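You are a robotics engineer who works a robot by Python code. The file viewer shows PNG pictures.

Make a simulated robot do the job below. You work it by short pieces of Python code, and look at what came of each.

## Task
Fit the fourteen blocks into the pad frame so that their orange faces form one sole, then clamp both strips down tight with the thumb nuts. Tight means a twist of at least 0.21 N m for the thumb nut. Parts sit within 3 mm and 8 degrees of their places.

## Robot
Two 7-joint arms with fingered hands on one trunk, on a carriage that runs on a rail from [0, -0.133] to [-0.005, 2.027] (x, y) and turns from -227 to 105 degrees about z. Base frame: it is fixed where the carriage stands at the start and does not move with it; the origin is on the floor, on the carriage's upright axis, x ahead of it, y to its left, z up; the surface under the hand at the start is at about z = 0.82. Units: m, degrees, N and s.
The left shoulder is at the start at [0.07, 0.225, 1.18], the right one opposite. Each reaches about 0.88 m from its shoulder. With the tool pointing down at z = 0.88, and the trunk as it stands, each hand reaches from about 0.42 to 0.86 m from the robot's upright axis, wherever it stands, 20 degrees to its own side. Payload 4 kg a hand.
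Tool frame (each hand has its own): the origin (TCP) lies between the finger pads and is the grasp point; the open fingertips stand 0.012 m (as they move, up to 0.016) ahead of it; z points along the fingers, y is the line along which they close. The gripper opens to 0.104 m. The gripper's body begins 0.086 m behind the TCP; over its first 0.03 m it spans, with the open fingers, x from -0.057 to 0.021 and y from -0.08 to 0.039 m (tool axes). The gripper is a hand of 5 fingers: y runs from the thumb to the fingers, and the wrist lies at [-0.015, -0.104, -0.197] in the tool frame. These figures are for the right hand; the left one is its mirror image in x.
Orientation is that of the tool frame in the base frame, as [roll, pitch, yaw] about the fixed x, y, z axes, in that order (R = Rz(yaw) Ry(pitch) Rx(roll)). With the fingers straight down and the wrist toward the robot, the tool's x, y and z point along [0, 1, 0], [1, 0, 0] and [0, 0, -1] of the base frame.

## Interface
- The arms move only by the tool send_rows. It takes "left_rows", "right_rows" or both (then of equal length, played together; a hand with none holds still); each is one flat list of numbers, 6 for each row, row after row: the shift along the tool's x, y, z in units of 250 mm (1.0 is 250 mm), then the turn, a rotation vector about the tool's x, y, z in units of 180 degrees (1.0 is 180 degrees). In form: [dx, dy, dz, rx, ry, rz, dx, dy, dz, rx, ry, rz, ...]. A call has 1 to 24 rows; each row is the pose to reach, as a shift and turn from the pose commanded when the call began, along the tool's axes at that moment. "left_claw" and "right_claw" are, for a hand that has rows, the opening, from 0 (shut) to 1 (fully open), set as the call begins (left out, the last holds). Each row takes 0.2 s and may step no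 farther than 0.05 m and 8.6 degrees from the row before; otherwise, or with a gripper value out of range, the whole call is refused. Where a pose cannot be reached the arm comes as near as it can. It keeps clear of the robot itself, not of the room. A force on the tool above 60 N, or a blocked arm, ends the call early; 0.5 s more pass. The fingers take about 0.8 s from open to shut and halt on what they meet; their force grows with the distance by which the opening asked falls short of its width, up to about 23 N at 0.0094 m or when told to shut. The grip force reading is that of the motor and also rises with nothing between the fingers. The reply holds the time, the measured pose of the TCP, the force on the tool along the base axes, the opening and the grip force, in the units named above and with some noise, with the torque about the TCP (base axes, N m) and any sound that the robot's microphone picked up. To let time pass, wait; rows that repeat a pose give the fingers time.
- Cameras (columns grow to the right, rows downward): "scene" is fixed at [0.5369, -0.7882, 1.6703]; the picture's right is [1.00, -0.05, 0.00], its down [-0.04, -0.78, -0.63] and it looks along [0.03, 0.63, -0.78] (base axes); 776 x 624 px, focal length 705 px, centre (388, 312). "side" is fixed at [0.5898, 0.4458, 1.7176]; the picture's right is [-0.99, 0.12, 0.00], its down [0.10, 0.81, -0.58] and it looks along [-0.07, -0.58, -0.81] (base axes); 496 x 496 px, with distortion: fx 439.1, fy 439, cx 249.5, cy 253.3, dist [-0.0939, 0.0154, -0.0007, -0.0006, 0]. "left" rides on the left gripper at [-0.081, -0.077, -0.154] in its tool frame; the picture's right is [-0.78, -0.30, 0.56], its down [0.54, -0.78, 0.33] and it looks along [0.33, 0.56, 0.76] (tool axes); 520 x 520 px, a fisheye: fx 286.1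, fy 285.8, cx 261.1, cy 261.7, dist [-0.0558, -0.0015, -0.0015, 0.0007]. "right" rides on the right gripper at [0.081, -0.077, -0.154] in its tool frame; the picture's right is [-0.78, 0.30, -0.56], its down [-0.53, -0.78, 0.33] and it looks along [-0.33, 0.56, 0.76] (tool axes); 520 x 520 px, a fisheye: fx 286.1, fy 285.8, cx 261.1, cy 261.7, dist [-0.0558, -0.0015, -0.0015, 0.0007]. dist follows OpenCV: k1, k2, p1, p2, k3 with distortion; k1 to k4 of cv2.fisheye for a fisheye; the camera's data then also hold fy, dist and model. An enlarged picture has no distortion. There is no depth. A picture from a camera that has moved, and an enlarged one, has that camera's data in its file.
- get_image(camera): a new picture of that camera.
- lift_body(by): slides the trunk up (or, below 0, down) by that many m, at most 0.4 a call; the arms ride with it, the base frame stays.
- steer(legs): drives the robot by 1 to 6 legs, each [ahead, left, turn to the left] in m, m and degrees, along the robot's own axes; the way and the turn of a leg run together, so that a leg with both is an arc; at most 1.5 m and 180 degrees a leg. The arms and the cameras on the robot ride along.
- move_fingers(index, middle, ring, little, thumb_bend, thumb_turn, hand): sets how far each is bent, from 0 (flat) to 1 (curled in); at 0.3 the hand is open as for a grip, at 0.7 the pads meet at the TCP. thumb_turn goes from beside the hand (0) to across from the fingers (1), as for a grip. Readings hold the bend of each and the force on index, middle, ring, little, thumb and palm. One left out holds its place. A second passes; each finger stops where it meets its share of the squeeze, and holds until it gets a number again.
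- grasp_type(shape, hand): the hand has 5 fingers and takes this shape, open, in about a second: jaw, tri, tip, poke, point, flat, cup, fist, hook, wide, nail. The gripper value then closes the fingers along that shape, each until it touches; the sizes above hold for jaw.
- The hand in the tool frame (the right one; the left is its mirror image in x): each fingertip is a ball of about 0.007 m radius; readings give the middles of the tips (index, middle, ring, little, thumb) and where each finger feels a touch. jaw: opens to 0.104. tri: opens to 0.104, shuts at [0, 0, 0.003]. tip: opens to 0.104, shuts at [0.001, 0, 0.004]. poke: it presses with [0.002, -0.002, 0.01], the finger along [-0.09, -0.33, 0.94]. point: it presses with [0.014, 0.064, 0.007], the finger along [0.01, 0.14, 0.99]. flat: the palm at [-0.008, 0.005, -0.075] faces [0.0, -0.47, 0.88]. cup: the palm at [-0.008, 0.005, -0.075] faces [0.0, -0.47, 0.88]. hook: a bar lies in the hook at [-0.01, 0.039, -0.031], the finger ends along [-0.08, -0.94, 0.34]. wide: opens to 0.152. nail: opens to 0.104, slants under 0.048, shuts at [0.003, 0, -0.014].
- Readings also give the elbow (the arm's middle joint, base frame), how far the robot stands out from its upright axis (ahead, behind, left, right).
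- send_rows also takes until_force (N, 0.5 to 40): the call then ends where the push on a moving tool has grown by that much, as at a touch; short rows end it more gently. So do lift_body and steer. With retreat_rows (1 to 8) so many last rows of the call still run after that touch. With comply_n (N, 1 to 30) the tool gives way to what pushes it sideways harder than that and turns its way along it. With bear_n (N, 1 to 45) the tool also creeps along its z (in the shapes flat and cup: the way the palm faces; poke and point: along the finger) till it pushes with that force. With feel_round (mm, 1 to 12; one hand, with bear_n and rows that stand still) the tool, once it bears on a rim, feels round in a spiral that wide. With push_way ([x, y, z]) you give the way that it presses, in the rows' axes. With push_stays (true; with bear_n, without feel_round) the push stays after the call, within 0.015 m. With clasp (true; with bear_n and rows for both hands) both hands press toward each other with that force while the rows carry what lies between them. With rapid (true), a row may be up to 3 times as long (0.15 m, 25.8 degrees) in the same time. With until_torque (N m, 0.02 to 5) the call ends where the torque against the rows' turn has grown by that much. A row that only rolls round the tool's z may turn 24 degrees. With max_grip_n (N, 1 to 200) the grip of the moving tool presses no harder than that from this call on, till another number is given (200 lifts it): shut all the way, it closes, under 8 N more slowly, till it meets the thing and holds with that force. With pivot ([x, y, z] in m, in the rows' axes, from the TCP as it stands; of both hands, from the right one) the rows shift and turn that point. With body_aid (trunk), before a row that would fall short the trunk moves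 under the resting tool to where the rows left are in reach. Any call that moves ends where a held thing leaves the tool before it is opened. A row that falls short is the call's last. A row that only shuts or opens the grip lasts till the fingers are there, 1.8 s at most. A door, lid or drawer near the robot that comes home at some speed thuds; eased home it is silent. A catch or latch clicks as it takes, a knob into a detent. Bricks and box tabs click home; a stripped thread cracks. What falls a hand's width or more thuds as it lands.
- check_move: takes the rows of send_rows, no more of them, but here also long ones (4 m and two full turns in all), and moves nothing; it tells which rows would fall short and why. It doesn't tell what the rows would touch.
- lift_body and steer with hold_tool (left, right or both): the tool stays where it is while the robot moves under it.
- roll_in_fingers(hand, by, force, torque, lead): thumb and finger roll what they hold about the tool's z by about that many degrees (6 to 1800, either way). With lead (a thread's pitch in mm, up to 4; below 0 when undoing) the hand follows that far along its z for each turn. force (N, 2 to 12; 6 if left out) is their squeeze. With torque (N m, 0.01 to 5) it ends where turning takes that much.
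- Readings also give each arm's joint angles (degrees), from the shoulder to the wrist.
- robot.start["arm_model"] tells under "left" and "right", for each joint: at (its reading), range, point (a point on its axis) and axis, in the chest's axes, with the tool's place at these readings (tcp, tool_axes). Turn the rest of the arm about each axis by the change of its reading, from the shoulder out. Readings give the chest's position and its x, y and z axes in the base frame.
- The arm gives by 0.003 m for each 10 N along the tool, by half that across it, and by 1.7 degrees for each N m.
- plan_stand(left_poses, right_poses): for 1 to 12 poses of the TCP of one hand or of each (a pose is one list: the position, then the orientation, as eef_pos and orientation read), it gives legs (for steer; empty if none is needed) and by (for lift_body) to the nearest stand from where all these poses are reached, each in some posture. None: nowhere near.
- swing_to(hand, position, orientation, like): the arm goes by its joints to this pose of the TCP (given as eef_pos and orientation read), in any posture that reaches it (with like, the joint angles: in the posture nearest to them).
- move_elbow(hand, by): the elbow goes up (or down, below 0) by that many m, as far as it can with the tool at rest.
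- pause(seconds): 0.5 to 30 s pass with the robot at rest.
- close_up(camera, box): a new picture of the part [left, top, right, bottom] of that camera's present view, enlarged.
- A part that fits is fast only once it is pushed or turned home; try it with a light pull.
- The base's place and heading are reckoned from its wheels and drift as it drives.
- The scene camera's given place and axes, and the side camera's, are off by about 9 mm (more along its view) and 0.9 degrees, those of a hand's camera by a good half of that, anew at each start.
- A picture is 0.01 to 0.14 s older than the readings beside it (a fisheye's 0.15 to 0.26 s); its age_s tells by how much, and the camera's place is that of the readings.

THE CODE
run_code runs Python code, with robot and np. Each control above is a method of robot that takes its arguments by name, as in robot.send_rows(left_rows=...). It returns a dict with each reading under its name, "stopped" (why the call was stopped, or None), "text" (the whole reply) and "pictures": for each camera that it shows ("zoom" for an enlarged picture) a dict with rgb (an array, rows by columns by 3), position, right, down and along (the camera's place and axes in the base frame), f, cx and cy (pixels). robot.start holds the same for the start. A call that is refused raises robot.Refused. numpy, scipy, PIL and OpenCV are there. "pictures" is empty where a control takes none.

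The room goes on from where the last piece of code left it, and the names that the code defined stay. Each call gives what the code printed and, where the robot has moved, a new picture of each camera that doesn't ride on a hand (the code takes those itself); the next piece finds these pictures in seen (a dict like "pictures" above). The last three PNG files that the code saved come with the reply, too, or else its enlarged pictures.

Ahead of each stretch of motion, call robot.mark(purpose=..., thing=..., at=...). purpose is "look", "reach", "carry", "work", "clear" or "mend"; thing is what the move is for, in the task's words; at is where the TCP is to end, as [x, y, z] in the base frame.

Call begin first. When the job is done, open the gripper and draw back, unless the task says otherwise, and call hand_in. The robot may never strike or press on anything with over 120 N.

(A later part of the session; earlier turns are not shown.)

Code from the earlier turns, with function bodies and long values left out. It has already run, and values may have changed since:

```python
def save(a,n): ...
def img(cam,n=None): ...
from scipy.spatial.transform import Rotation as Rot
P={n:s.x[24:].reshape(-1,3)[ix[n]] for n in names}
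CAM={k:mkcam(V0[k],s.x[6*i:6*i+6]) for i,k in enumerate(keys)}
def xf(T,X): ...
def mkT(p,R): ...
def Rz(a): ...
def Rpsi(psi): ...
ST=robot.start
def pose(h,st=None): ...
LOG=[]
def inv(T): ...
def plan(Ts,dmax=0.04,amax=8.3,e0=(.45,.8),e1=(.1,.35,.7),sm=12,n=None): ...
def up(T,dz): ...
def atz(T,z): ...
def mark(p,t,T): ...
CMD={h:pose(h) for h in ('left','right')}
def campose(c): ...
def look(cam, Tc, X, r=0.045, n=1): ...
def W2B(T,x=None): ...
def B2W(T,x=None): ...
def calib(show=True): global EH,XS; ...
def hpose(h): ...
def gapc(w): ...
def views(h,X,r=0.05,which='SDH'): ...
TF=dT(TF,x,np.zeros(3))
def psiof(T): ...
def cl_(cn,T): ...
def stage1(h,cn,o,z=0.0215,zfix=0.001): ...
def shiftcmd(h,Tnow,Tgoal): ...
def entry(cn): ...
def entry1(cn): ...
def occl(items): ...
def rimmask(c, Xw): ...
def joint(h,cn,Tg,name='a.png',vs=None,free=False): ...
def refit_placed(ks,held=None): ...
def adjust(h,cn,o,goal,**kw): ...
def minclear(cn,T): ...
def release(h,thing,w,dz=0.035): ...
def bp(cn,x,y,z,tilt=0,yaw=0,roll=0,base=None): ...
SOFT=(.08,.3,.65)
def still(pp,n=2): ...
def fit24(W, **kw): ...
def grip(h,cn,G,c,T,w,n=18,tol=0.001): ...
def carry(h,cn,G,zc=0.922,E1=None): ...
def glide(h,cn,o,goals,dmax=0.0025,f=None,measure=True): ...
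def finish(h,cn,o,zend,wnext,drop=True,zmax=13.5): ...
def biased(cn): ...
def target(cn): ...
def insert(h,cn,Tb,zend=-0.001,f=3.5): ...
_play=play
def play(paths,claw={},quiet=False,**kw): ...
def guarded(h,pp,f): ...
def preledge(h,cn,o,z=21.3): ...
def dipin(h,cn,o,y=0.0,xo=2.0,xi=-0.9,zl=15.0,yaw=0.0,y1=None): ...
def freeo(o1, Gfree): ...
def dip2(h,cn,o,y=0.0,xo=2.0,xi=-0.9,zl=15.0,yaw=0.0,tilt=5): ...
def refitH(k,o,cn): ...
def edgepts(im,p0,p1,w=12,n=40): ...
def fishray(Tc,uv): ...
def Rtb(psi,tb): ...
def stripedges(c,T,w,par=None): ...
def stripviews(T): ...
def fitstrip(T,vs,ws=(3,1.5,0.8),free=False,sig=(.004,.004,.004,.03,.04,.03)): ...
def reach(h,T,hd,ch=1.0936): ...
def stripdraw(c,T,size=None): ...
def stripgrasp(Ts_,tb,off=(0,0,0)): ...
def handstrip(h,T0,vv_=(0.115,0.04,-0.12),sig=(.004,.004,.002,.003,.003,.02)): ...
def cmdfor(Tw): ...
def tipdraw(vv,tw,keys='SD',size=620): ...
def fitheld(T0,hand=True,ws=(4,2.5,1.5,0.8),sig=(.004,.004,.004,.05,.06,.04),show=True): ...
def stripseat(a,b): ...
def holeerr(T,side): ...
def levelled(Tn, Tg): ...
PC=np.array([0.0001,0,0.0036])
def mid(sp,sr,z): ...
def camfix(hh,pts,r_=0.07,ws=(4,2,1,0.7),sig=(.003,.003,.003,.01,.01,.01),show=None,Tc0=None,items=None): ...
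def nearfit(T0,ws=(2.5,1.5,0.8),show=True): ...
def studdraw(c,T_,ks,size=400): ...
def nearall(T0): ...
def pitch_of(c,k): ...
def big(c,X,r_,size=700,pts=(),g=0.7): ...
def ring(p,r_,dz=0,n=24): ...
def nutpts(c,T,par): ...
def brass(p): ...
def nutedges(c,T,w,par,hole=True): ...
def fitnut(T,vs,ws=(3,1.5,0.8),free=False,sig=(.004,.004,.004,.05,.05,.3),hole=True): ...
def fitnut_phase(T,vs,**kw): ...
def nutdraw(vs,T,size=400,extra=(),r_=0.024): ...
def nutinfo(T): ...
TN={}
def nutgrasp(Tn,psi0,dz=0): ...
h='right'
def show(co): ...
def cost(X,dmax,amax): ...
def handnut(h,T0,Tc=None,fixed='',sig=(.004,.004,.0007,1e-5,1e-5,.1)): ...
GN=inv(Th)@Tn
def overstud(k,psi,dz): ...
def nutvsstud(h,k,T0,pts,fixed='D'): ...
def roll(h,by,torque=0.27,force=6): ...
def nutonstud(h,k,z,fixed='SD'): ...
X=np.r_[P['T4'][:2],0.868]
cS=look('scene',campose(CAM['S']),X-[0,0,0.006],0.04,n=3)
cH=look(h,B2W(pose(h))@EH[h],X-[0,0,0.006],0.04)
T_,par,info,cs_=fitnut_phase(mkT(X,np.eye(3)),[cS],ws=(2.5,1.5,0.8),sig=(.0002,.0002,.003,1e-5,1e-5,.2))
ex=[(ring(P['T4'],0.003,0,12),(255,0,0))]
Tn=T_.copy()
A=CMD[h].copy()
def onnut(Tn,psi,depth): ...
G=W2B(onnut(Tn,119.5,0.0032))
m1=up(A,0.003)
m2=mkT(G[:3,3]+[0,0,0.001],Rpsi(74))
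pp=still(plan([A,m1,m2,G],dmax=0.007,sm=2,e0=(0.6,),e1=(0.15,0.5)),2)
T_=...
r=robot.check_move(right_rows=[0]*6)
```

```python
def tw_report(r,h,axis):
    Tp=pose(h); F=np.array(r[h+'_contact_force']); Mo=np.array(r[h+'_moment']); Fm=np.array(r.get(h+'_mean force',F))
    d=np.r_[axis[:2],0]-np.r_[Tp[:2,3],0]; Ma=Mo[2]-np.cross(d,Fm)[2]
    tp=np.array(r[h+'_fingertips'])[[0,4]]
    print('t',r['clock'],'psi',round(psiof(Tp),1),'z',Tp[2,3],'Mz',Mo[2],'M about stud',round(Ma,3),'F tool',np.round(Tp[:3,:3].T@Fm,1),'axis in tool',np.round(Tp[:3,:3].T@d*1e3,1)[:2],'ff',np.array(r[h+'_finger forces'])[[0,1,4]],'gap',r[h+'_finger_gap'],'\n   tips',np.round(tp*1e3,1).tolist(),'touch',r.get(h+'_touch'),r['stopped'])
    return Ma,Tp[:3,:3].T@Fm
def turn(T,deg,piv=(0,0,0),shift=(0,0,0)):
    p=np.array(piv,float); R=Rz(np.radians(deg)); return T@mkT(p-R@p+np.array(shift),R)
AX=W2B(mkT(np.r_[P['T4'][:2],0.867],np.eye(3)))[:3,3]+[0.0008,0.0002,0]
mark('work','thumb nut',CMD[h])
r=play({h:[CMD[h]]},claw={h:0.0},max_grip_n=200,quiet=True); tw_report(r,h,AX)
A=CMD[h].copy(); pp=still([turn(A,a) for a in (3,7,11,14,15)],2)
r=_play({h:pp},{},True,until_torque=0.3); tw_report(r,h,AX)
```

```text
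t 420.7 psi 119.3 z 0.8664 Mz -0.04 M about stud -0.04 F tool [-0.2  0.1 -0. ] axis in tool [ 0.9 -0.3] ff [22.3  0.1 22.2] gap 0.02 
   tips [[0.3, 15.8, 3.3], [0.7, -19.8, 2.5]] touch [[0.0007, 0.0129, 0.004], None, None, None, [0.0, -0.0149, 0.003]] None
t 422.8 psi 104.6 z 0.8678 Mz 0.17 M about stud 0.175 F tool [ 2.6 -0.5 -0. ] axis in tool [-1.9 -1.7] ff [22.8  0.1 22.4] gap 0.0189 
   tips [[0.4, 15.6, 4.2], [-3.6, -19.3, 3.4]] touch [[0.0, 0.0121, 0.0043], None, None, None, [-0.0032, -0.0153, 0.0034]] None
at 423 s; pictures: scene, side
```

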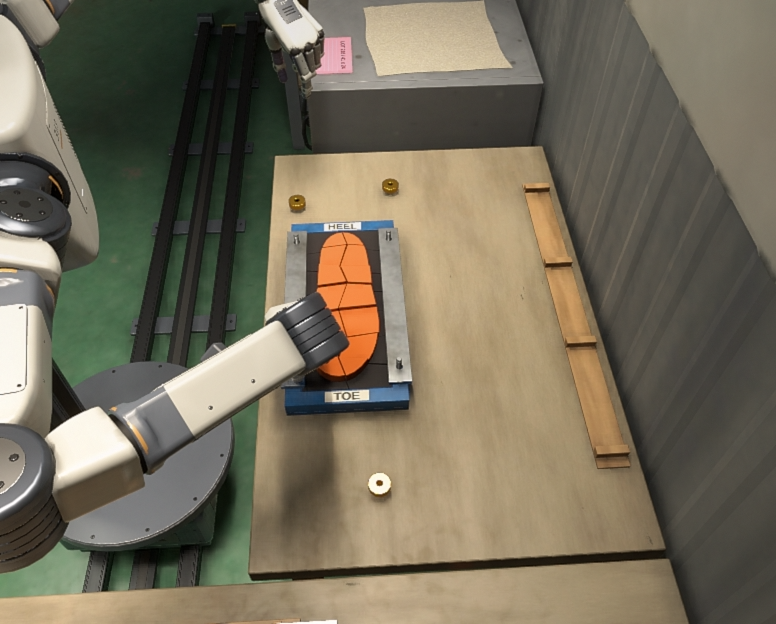

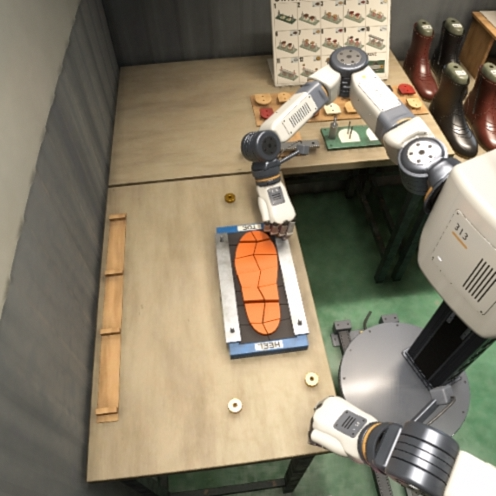

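```python
def nutphase(h,k,ph0,z=0.8674):
    X=np.r_[P[k][:2],z]; c=look(h,B2W(pose(h))@EH[h],X-[0,0,0.006],0.03)
    T_,par,info,cs_=fitnut_phase(mkT(X,Rz(np.radians(ph0))),[c],ws=(2.5,1.5,0.8),sig=(.002,.002,.0005,1e-5,1e-5,.2)); print('  nut',nutinfo(T_),info); save(nutdraw([c],T_,450,r_=0.03),'n.png'); return T_
Tm=nutphase(h,'T4',29.3)
A=CMD[h].copy(); pp=still([turn(A,a,(0,0.012,0)) for a in (3,6,9,10)],2)
r=_play({h:pp},{},True); tw_report(r,h,AX)
Tm=nutphase(h,'T4',29.3)
```

```text
nut (array([ 432.14, -230.31,  870.23]), 'tilt', array([-0.,  0.]), 'flat', np.float64(28.4)) [(39, 0.05)]
t 424.2 psi 94.9 z 0.8666 Mz 0.3 M about stud 0.297 F tool [-1.6 -0.3 -0.1] axis in tool [-2.4 -2.1] ff [24.3  0.2 25.1] gap 0.0187 
   tips [[0.4, 15.6, 4.2], [-5.9, -20.0, 2.5]] touch [[-0.0006, 0.012, 0.0039], None, None, None, [-0.0029, -0.0148, 0.0029]] None
  nut (array([ 432.13, -230.12,  869.48]), 'tilt', array([-0.,  0.]), 'flat', np.float64(28.5)) [(40, 0.09)]
at 424 s; pictures: scene, side, n.png
```

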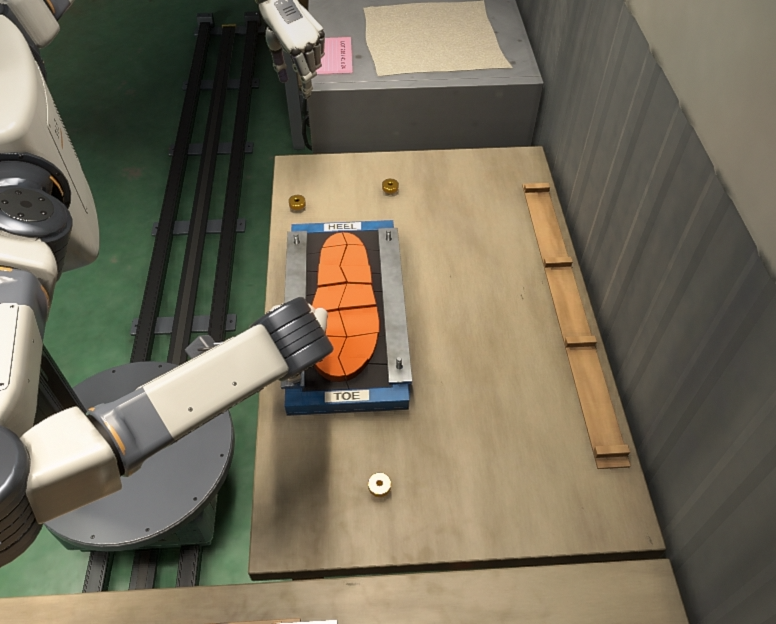

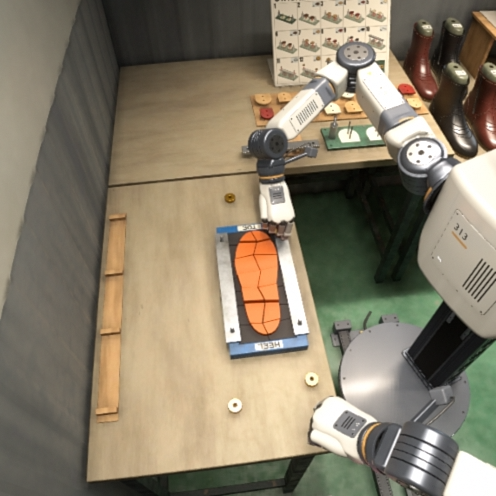

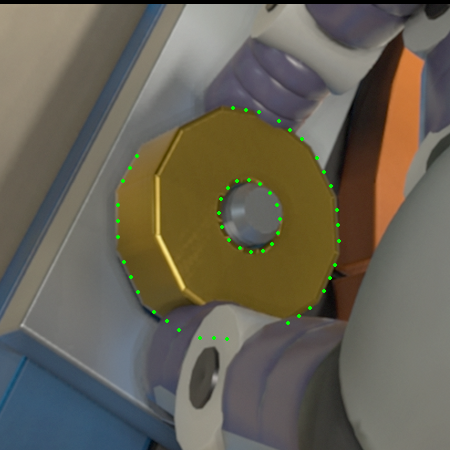

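```python
DONE={'T4':0.30}
A=CMD[h].copy(); U=up(A,0.024); mark('clear','thumb nut',U)
r=play({h:[A,up(A,0.004),up(A,0.013),U]},claw={h:gapc(0.042)},max_grip_n=8,quiet=True)
G=W2B(nutgrasp(TN['N4'],82,0.023)); A=CMD[h].copy()
m1=mkT(0.85*A[:3,3]+0.15*G[:3,3],Rpsi(92)); m1[2,3]=0.897; m2=mkT(0.15*A[:3,3]+0.85*G[:3,3],Rpsi(83)); m2[2,3]=0.88
pp=still(plan([A,m1,m2,G],dmax=0.036,e1=SOFT)); print(len(pp))
mark('reach','thumb nut',up(G,-0.022))
r=play({h:pp})
Tn,vs=handnut(h,TN['N4'],sig=(.004,.004,1e-6,1e-5,1e-5,.1)); print(np.round((Tn[:3,3]-TN['N4'][:3,3])*1e3,1))
Th=B2W(hpose(h)); print('nut in tool',np.round(xf(inv(Th),Tn[:3,3])*1e3,1))
save(nutdraw(vs,Tn,400,r_=0.035),'n.png')
```

```text
11
right t=428.3 stop=None pos=[0.5442, -0.3934, 0.8549] ori=[-179.6, -0.3, 171.4] F=[-1.1, -0.7, 0.5] M=[0.0, 0.02, 0.02] gap=0.0435 ff=[0.0, 0.1, 0.1, 0.0, 0.0, 0.1] q=[64.0, 98.7, -75.1, 86.3, 131.6, -72.3, -83.4] off [-0.3 -1.1 -1.3] 0.47
(array([ 547.37, -394.31,  833.8 ]), 'tilt', array([-0., -0.]), 'flat', np.float64(21.9)) [(44, 0.11)] 0.104
[ 0.9 -0.   0. ]
nut in tool [-0.9  0.9 21.2]
at 428 s; pictures: scene, side, n.png
```

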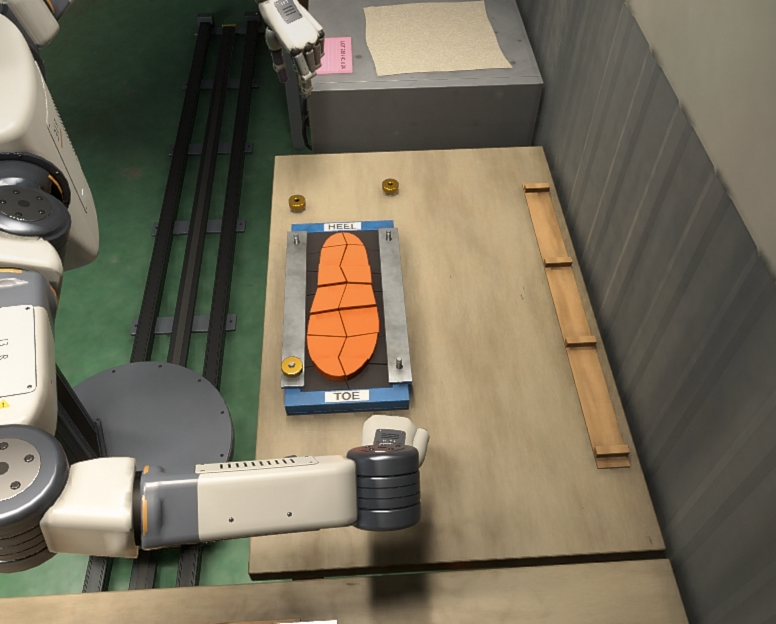

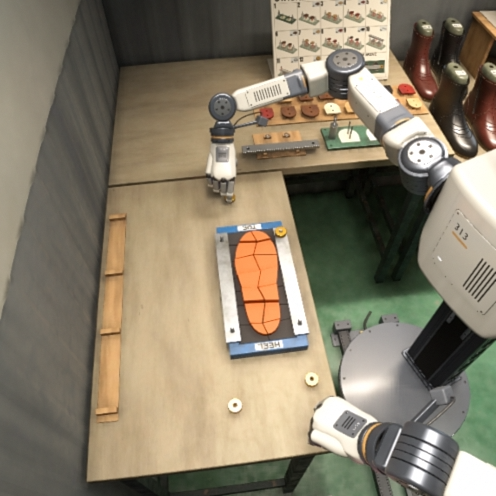

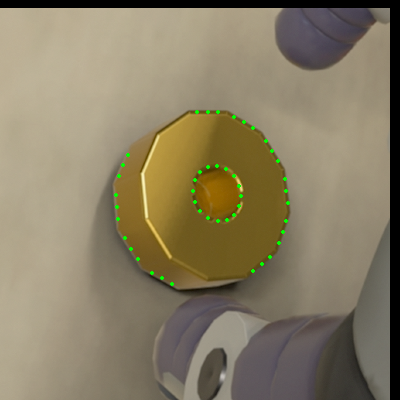

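```python
def picknut(h,Tn,psi0):
    global Th,GN
    Th=B2W(hpose(h)); G=shiftcmd(h,Th,nutgrasp(Tn,psi0,0.0011))
    pp=still(plan([CMD[h],up(G,0.008),G],dmax=0.008,sm=2,e1=(0.25,0.6)),1)
    r=play({h:pp},until_force=3)
    if r['stopped']: CMD[h]=up(pose(h),0.0005)
    r=play({h:[CMD[h]]},claw={h:0.0},max_grip_n=8); print(ST[h+'_fingertips'],ST.get(h+'_touch'))
    Tn,vs=handnut(h,Tn,sig=(.004,.004,1e-6,1e-5,1e-5,.1)); Th=B2W(hpose(h)); GN=inv(Th)@Tn; print('nut in tool',np.round(GN[:3,3]*1e3,1))
    ff=ST[h+'_finger forces']; assert ff[0]>4 and ff[4]>4 and abs(GN[0,3])<0.003
    return Tn
def carrynut(h,k,psi):
    A=CMD[h].copy(); B=shiftcmd(h,B2W(hpose(h)),overstud(k,psi,0.005)); D=B[:3,3]-A[:3,3]; L=np.linalg.norm(D[:2])
    def at_(s,z): 
        R=Rot.from_rotvec(Rot.from_matrix(B[:3,:3]@A[:3,:3].T).as_rotvec()*s).as_matrix()@A[:3,:3]; p=A[:3,3]+D*s; p[2]=z; return mkT(p,R)
    pp=still(plan([A,at_(0.03,A[2,3]+0.022),at_(1-0.07/L,B[2,3]+0.006),at_(1-0.012/L,B[2,3]+0.007),B],dmax=0.026,sm=6,e1=SOFT),3)
    mark('carry','thumb nut',up(B,-0.017)); return play({h:pp})
Tn=picknut(h,Tn,82)
r=carrynut(h,'T3',82)
img(h,'r0.png')
Tn,Tn1=nutvsstud(h,'T3',B2W(hpose(h))@GN,[xf(TF,[0.005,-0.09,0.03]),xf(TF,[-0.005,-0.01,0.03])])
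```

```text
right t=429.8 stop=None pos=[0.5439, -0.3911, 0.8356] ori=[179.9, 0.2, 171.4] F=[0.8, 0.1, 0.5] M=[-0.01, 0.01, -0.01] gap=0.0435 ff=[0.0, 0.0, 0.0, 0.0, 0.1, 0.0] q=[62.8, 98.3, -77.4, 86.1, 133.2, -69.2, -86.1] off [-1.5  0.8  0.8] 0.21
right t=431.6 stop=None pos=[0.5439, -0.3912, 0.8355] ori=[179.9, 0.2, 171.4] F=[0.5, -1.0, -0.8] M=[0.0, 0.0, -0.03] gap=0.0226 ff=[7.5, 0.1, 0.0, 0.0, 7.2, 0.0] q=[62.8, 98.3, -77.4, 86.1, 133.2, -69.2, -86.1] off [-1.1  0.5  0.5] 0.15
[[-0.0003, 0.0173, 0.0037], [-0.0089, -0.0036, -0.0526], [-0.0245, -0.007, -0.0617], [-0.0355, -0.0076, -0.0676], [-0.0002, -0.0209, 0.0032]] [[-0.0007, 0.0134, 0.0036], None, None, None, [0.001, -0.015, 0.003]]
(array([ 546.62, -394.16,  833.8 ]), 'tilt', array([-0., -0.]), 'flat', np.float64(20.1)) [(41, 0.06)] 0.117
nut in tool [-0.2 -0.7  1.2]
right t=434.6 stop=None pos=[0.5811, -0.2249, 0.8917] ori=[-180.0, 0.1, 172.0] F=[-0.1, -0.1, -1.0] M=[-0.05, 0.0, 0.02] gap=0.023 ff=[7.3, 0.0, 0.0, 0.0, 7.3, 0.0] q=[66.6, 84.4, -64.9, 98.4, 117.1, -68.4, -54.0] off [ 0.8  1.7 -0.1] 0.29
right cam shift [ 1.51  1.07  0.07  0.18 -0.33 -0.03] 226 0.12
by grasp [1.7 0.8 4.3]
(array([ 582.22, -228.54,  890.7 ]), 'tilt', array([1.7, 0.5]), 'flat', np.float64(21.1)) [(40, 0.04), (8, 0.12)] collar - stud tip [0.9 0.6 5.1]
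at 435 s; pictures: scene, side, r0.png, n.png
```

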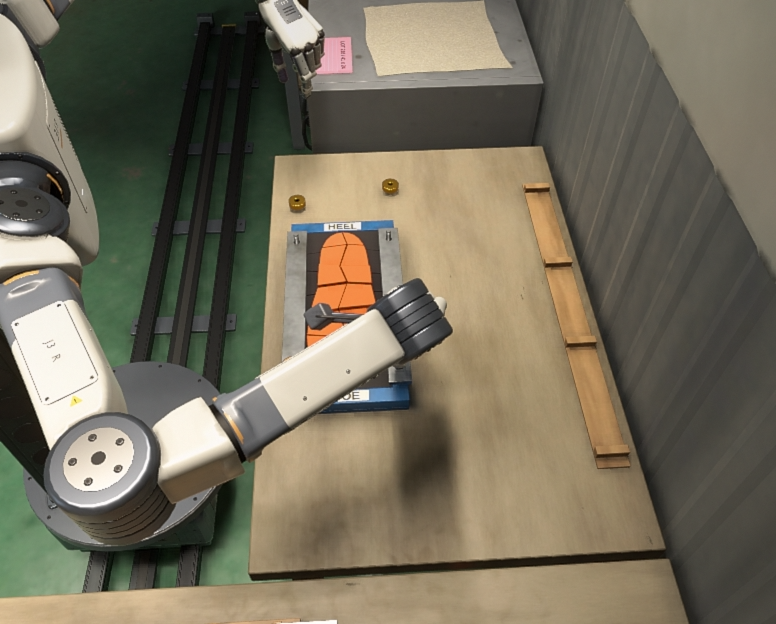

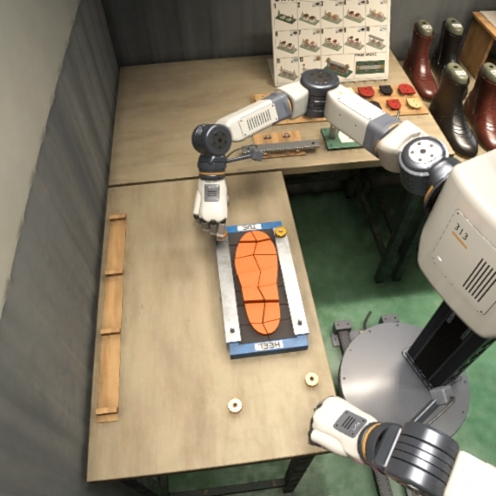

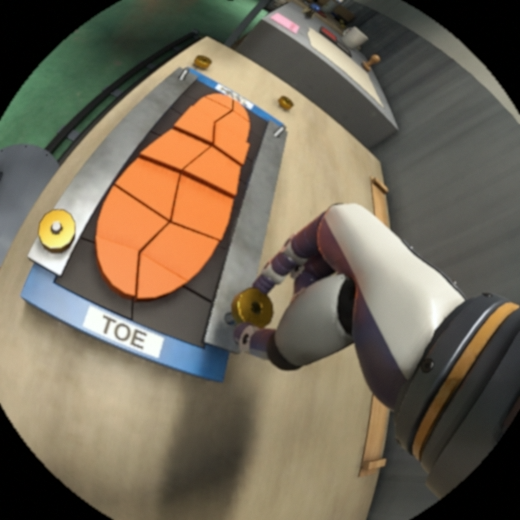

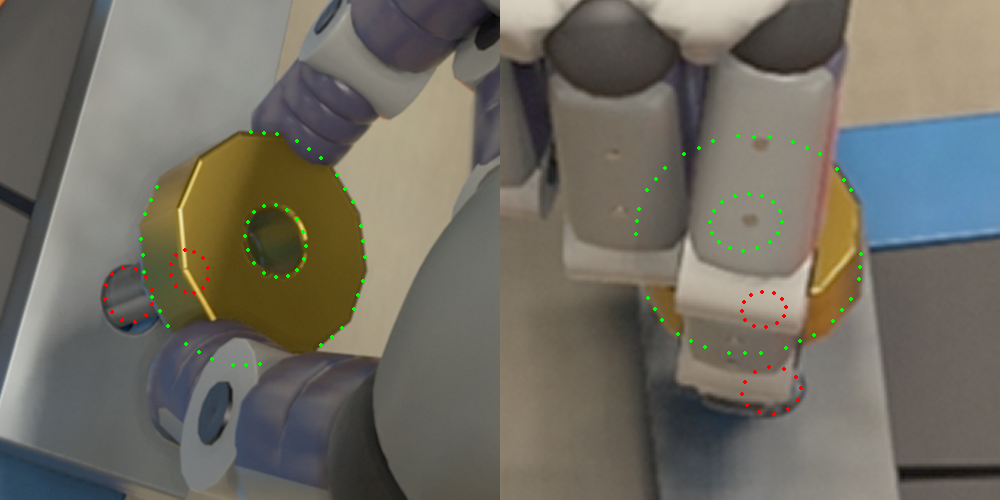

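```python
def setnut(h,dxy,hgt):
    A=CMD[h].copy(); A[:3,3]+=[dxy[0],dxy[1],0]; z0=hpose(h)[2,3]
    ds=np.r_[0.001,0.0025,np.arange(0.004,hgt+0.004,0.0012),np.arange(hgt+0.005,hgt+0.0101,0.0017),np.arange(hgt+0.0108,hgt+0.0155,0.0008)]
    r=play({h:[up(A,-d_) for d_ in ds]},until_force=2.2); print('dz',round(ST[h+'_eef_pos'][2]-z0,4), ST.get(h+'_touch'))
    CMD[h]=atz(A,ST[h+'_eef_pos'][2]); return r
r=setnut(h,(-0.0011,-0.0007),0.005)
Tn,Tn1=nutvsstud(h,'T3',Tn,[xf(TF,[0.005,-0.09,0.03]),xf(TF,[-0.005,-0.01,0.03])])
```

```text
right t=437.7 stop=stopped in row 13 (right hand): the force on the tool changed by as much as was asked; the commanded pose now lies on the row's line, as far along as the tool got pos=[0.5812, -0.2274, 0.8747] ori=[-180.0, 0.1, 172.0] F=[0.7, 0.0, -2.3] M=[0.05, 0.02, 0.05] gap=0.023 ff=[7.4, 0.0, 0.0, 0.1, 6.9, 0.1] q=[64.7, 84.6, -65.8, 98.5, 117.3, -66.1, -55.6] off [ 1.8 -0.6  2.7] 0.2
dz -0.017 [[-0.0002, 0.0134, 0.0047], None, None, None, [0.0016, -0.0153, 0.0036]]
right cam shift [ 1.66 -0.26 -0.13  0.06 -0.46 -0.14] 228 0.09
by grasp [  0.6  -0.3 -12.3]
(array([ 581.26, -229.09,  873.24]), 'tilt', array([0.3, 0.5]), 'flat', np.float64(20.6)) [(40, 0.06), (14, 0.29)] collar - stud tip [  0.3   0.1 -12.3]
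at 438 s; pictures: scene, side, n.png
```

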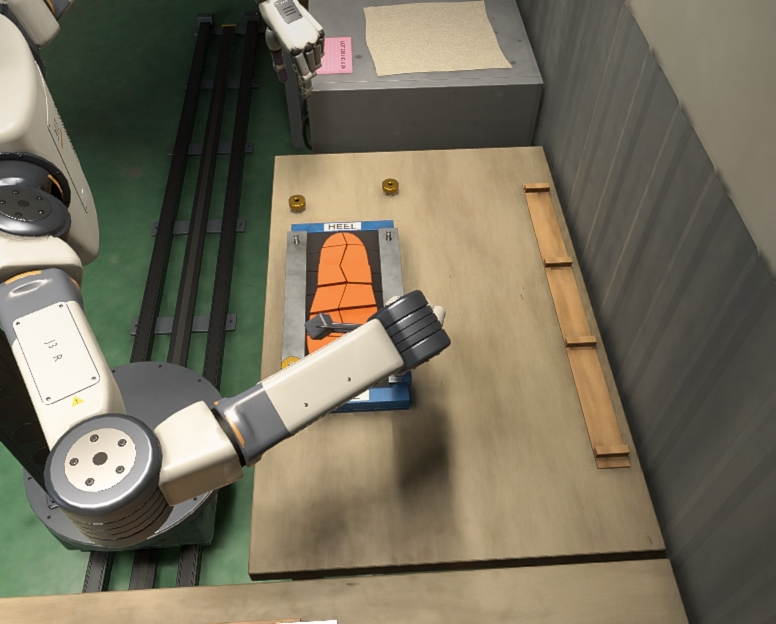

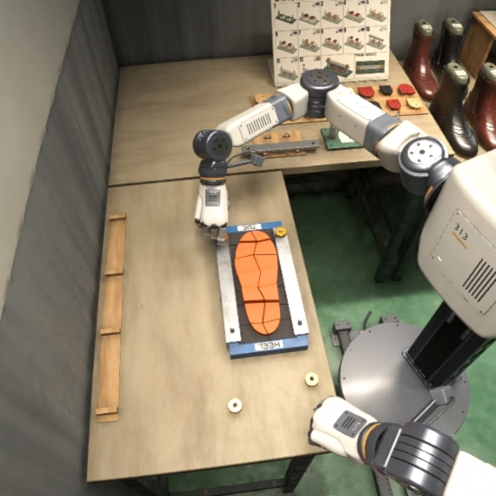

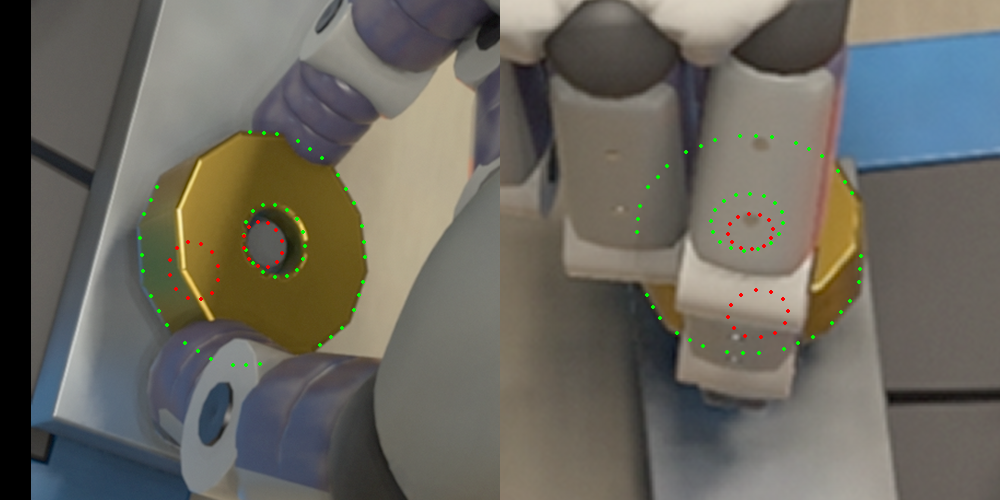

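```python
mark('work','thumb nut',up(CMD[h],-0.0056))
r=roll(h,1180,torque=0.1)
Tm=nutonstud(h,'T3',0.869,'D')
```

```text
None
['clock: 493.1', 'right_eef_pos: [0.5798, -0.2263, 0.8709]', 'right_orientation: [-180.0, 0.1, 172.0]', 'right_contact_force: [1.4, -0.7, 0.6]', 'right_moment: [0.01, -0.02, 0.01]', 'right_finger_gap: 0.0295', 'right_grasp_force: 0.2', 'right_finger forces: [0.0, 0.1, 0.0, 0.0, 0.1, 0.1]', 'right_fingertips: [[0.0085, 0.0206, 0.004], [-0.0077, -0.0028, -0.0505], [-0.0253, -0.0059, -0.0588], [-0.036, -0.0074, -0.0649], [-0.0076, -0.0214, 0.0025]]', 'right_joint angles: [64.2, 84.6, -66.0, 98.5, 117.3, -65.5, -55.9]', 'fingers rolled: 1180.0', 'strokes: 28']
(array([ 580.8 , -228.61,  869.01]), 'tilt', array([0., 0.]), 'flat', np.float64(22.4)) [(42, 0.04)] nut in tool [ 0.1 -0.1  1.6]
at 493 s; pictures: scene, side, n.png
```

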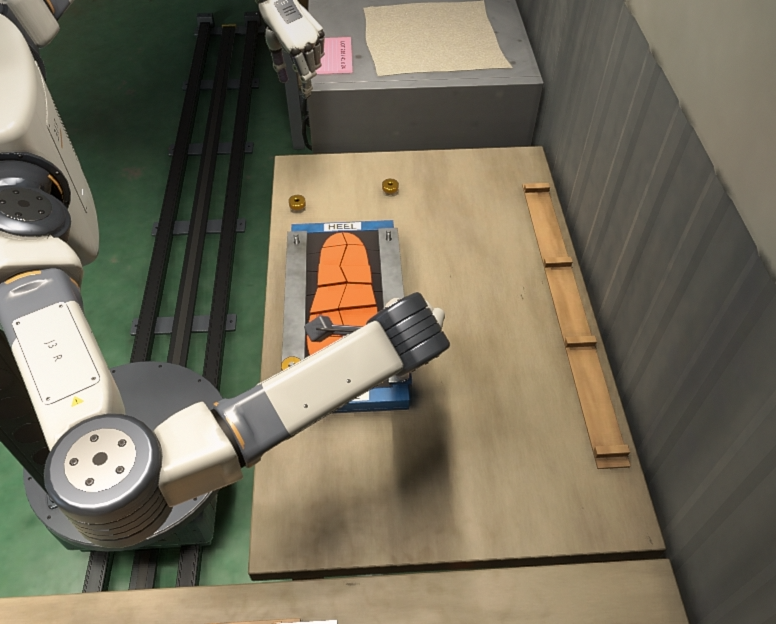

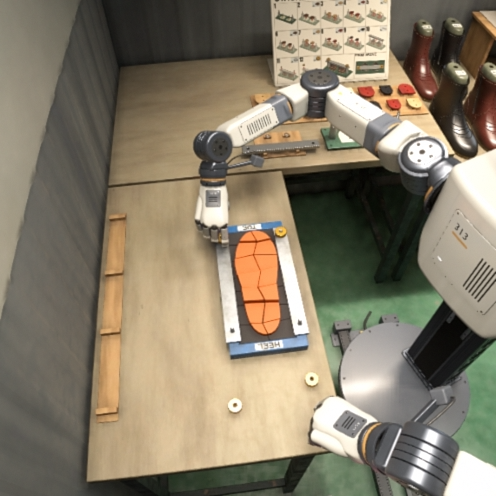

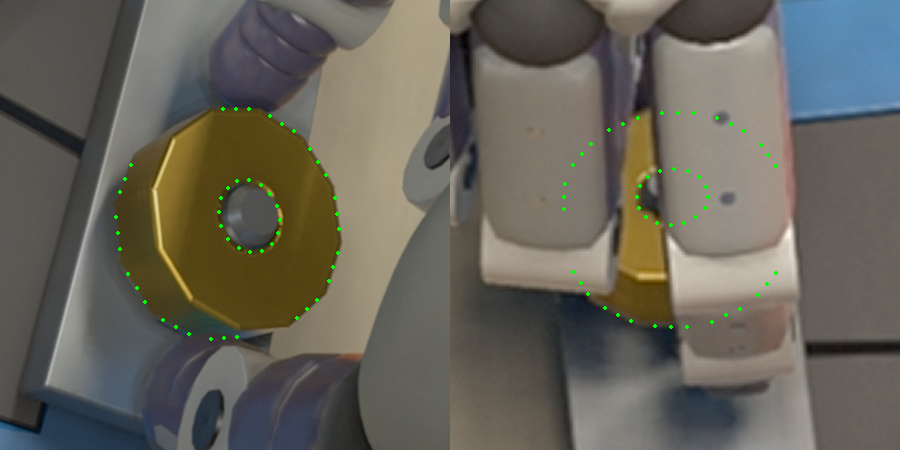

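```python
r=roll(h,720,torque=0.1)
Tm=nutonstud(h,'T3',0.8675,'D')
```

```text
the twist at the wrist rose to the torque asked for
['clock: 526.1', 'right_eef_pos: [0.5779, -0.2265, 0.8693]', 'right_orientation: [-179.7, -0.2, 142.7]', 'right_contact_force: [0.1, -0.5, 0.5]', 'right_mean force: [-0.43, 0.21, 0.04]', 'right_moment: [0.0, -0.02, 0.01]', 'right_finger_gap: 0.0333', 'right_grasp_force: 0.0', 'right_finger forces: [0.0, 0.1, 0.0, 0.0, 0.0, 0.0]', 'right_fingertips: [[0.0, 0.0232, 0.0042], [-0.0087, -0.0046, -0.0486], [-0.0258, -0.0072, -0.0567], [-0.0371, -0.0083, -0.062], [-0.0011, -0.0254, 0.0024]]', 'right_joint angles: [61.3, 91.2, -65.8, 110.7, 99.5, -50.2, -17.6]', 'fingers rolled: 295.0', 'strokes: 9', 'stopped: the twist at the wrist rose to the torque asked for']
(array([ 580.29, -229.19,  867.97]), 'tilt', array([ 0., -0.]), 'flat', np.float64(20.4)) [(41, 0.03)] nut in tool [-1.3  0.4  1.1]
at 526 s; pictures: scene, side, n.png
```

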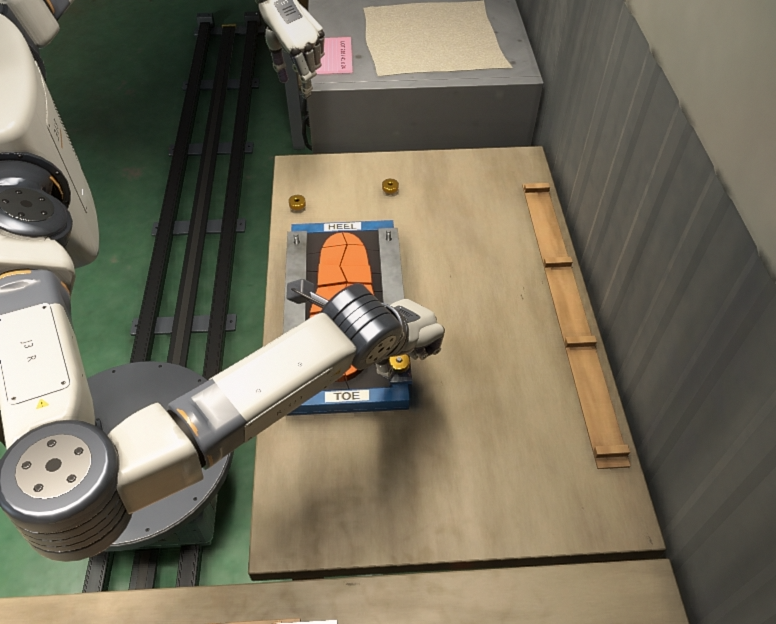

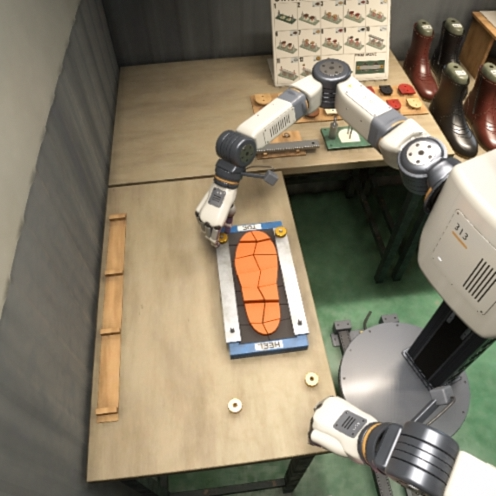

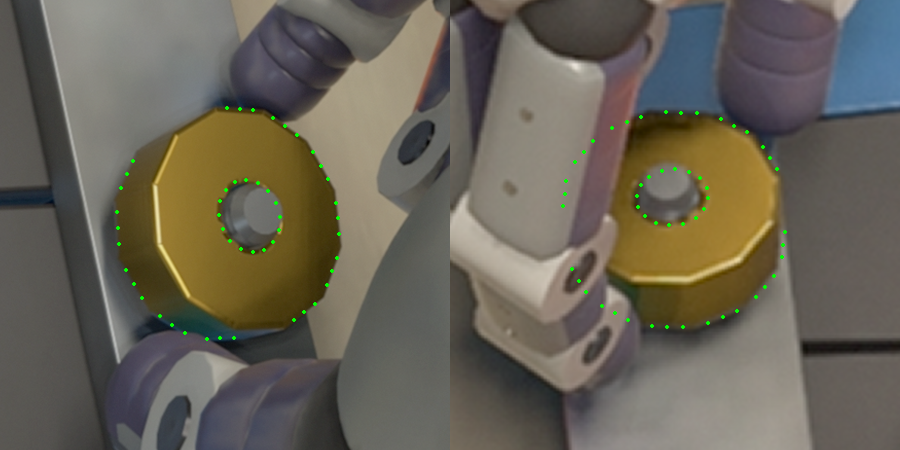

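```python
def gripflat(h,Tm,ztop=0.8676):
    Tp=B2W(pose(h)); e_=xf(inv(Tp),Tm[:3,3]); psi=psiof(Tp); fl=np.degrees(np.arctan2(Tm[1,0],Tm[0,0])); dps=(fl-psi+15)%30-15
    G=CMD[h]@mkT(np.array([e_[0]*0.8,e_[1]*0.5,np.clip(e_[2]+0.0004,-0.002,0.002)]),np.eye(3)); G=mkT(G[:3,3],Rpsi(psiof(CMD[h])+dps))
    print('e',np.round(e_*1e3,1),'dpsi',round(dps,1),np.round(G[:3,3],4))
    return G
def twist(h,amax=63,tq=0.29,s0=0.0014):
    sg=1 if h=='right' else 1
    A=CMD[h].copy(); aa=np.arange(3,amax+0.1,3.0)
    pp=[turn(A,a)@mkT(np.array([sg*s0*min(a/30,1),0,0]),np.eye(3)) for a in aa]
    r=_play({h:pp},{},True,until_torque=tq)
    if r['stopped']: CMD[h]=pose(h)
    return r
G=gripflat(h,Tm); mark('work','thumb nut',G)
r=play({h:[G]},quiet=True)
r=play({h:[G]},claw={h:0.0},max_grip_n=200,quiet=True); AX=pose(h)[:3,3].copy(); tw_report(r,h,AX)
r=twist(h,54); tw_report(r,h,AX)
Tm=nutphase(h,'T3',20.4)
```

```text
e [-1.3  0.4  1.1] dpsi -2.6 [ 0.5788 -0.227   0.8678]
t 528.1 psi 50.3 z 0.8672 Mz 0.18 M about stud 0.18 F tool [-0.8  0.2 -0.2] axis in tool [0. 0.] ff [22.4  0.1 21.4] gap 0.0239 
   tips [[1.0, 18.6, 3.8], [-1.9, -18.8, 3.0]] touch [[0.0001, 0.015, 0.0034], None, None, None, [0.0002, -0.0146, 0.0023]] None
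right t=532.6 stop=stopped in row 18 (right hand): the held thing left the tool; the commanded pose is now the measured one pos=[0.5813, -0.2119, 0.8679] ori=[179.9, -0.9, 91.7] F=[3.8, 6.2, -1.3] M=[0.0, 0.02, 0.02] gap=0.0122 ff=[0.0, 0.0, 0.1, 0.1, 0.1, 0.1] q=[59.2, 86.6, -63.4, 125.3, 53.9, -67.6, 63.8] off [ 2.4 13.7  0.1] 5.67
t 532.6 psi 1.7 z 0.8679 Mz 0.02 M about stud -0.023 F tool [6.1 4.  1.4] axis in tool [-15.4  -3. ] ff [0.  0.  0.1] gap 0.0122 
   tips [[0.6, 7.5, 2.2], [7.4, 2.0, -3.9]] touch None stopped in row 18 (right hand): the held thing left the tool; the commanded pose is now the measured one
  nut (array([ 581.23, -228.78,  868.7 ]), 'tilt', array([-0.,  0.]), 'flat', np.float64(19.0)) [(12, 0.02)]
at 533 s; pictures: scene, side, n.png
```

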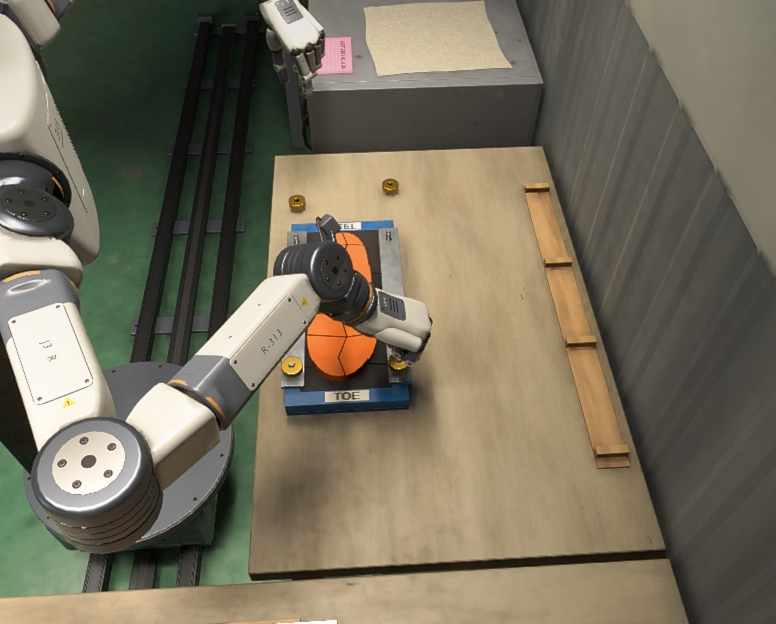

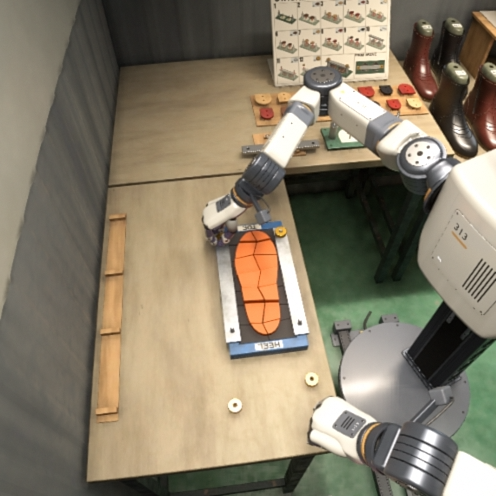

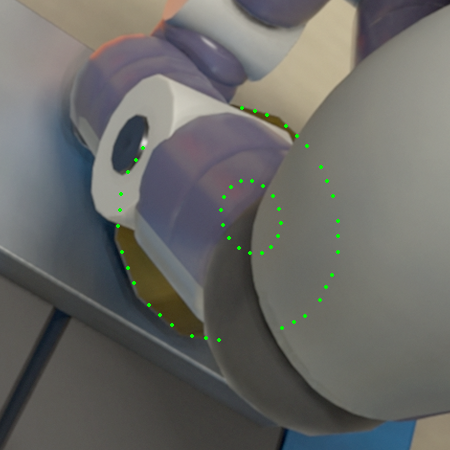

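```python
print(r['text'])
X=np.r_[P['T3'][:2],0.868]; vv=views(h,X,0.045)
save(np.hstack([big(vv[k],X,0.045,500) for k in 'SDH']),'n.png')
```

```text
clock: 532.6
left_eef_pos: [0.4338, 0.2859, 0.9704]
left_orientation: [-179.9, 0.0, 39.6]
left_contact_force: [-0.9, -0.3, -0.3]
left_moment: [-0.03, -0.05, 0.0]
left_finger_gap: 0.045
left_grasp_force: 0.1
left_shape: tip
left_bend: [0.51, 0.93, 0.95, 0.96, 0.52, 1.0]
left_finger forces: [0.1, 0.0, 0.0, 0.0, 0.0, 0.1]
left_fingertips: [[0.0001, 0.0301, 0.0045], [0.0081, -0.0042, -0.0472], [0.025, -0.0068, -0.0555], [0.036, -0.0083, -0.0609], [0.0002, -0.0314, 0.0022]]
left_joint angles: [102.2, 52.3, -91.9, 108.4, 109.0, -59.2, -15.8]
left_elbow: [0.1116, 0.5489, 1.1376]
right_eef_pos: [0.5813, -0.2119, 0.8679]
right_orientation: [179.9, -0.9, 91.7]
right_contact_force: [3.8, 6.2, -1.3]
right_moment: [0.0, 0.02, 0.02]
right_finger_gap: 0.0122
right_grasp_force: 23.0
right_shape: tip
right_bend: [0.71, 1.0, 1.0, 1.0, 0.69, 0.99]
right_finger forces: [0.0, 0.0, 0.1, 0.1, 0.1, 0.1]
right_fingertips: [[0.0006, 0.0075, 0.0022], [-0.0085, -0.0029, -0.0589], [-0.0251, -0.0037, -0.066], [-0.0371, -0.0049, -0.0698], [0.0074, 0.002, -0.0039]]
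right_joint angles: [59.2, 86.6, -63.4, 125.3, 53.9, -67.6, 63.8]
right_elbow: [0.2904, -0.495, 1.0797]
right joints allow a turn about the tool's z of: [110.0, -220.0]
trunk travel left (down, up): [-0.586, 0.354]
robot x, y, heading: [0.0023, 0.0027, 19.4]
stands out: [0.866, 0.236, 2.161, 0.632]
chest position: [0.0014, -0.0012, 1.0905]
chest axes: [[0.9423, 0.3347, -0.001], [-0.3347, 0.9423, -0.0002], [0.0009, 0.0005, 1.0]]
stopped in row 18 (right hand): the held thing left the tool; the commanded pose is now the measured one
at 533 s; pictures: n.png
```

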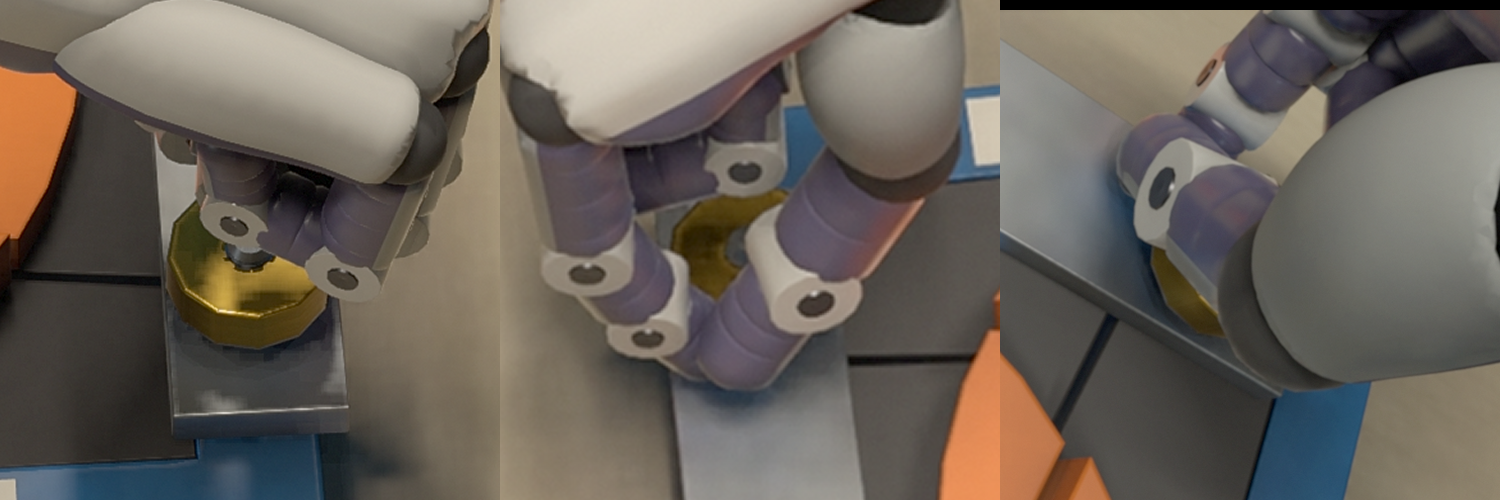

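```python
cS=look('scene',campose(CAM['S']),X-[0,0,0.006],0.03,n=2)
T_,par,info,cs_=fitnut_phase(mkT(X,Rz(np.radians(20))),[cS],ws=(2,1.2,0.8),sig=(.0002,.0002,.002,1e-5,1e-5,.2)); print(nutinfo(T_),info)
Tn=T_.copy(); Tn[:3,3]=np.r_[P['T3'][:2],0.8675]; fl=np.degrees(np.arctan2(Tn[1,0],Tn[0,0])); psi=65+((fl-65+15)%30-15); print(psi)
A=CMD[h].copy(); m1=A@mkT(np.array([0.006,0.002,-0.001]),np.eye(3))
G=W2B(onnut(Tn,psi,0.0036)); G[:3,3]+=[0.0003,0.0003,0]
mark('mend','thumb nut',G)
r=play({h:[m1]},quiet=True); print(r['right_contact_force'])
m2=mkT(G[:3,3]+[0,0,0.001],Rpsi(26))
pp=[m1]+still(plan([m1,m2,G],dmax=0.007,sm=2,e0=(0.5,),e1=(0.15,0.5)),2)
r=play({h:pp},claw={h:gapc(0.042)})
Tm=nutonstud(h,'T3',0.8675,'SD')
```

```text
(array([ 580.86, -229.29,  867.98]), 'tilt', array([-0., -0.]), 'flat', np.float64(18.1)) [(29, 0.06)]
78.09113031579551
[0.6, 0.6, -0.5]
right t=537.8 stop=None pos=[0.5781, -0.2312, 0.8684] ori=[180.0, -0.2, 167.6] F=[0.4, 0.0, -1.1] M=[-0.01, 0.01, 0.01] gap=0.0425 ff=[0.1, 0.0, 0.0, 0.1, 0.0, 0.0] q=[57.9, 86.1, -60.3, 100.1, 115.9, -62.9, -51.8] off [-2.1 -4.4  0.6] 0.27
(array([ 580.01, -229.86,  869.42]), 'tilt', array([ 0., -0.]), 'flat', np.float64(18.7)) [(43, 0.03)] nut in tool [-0.   3.6 -1.3]
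at 538 s; pictures: scene, side, n.png
```

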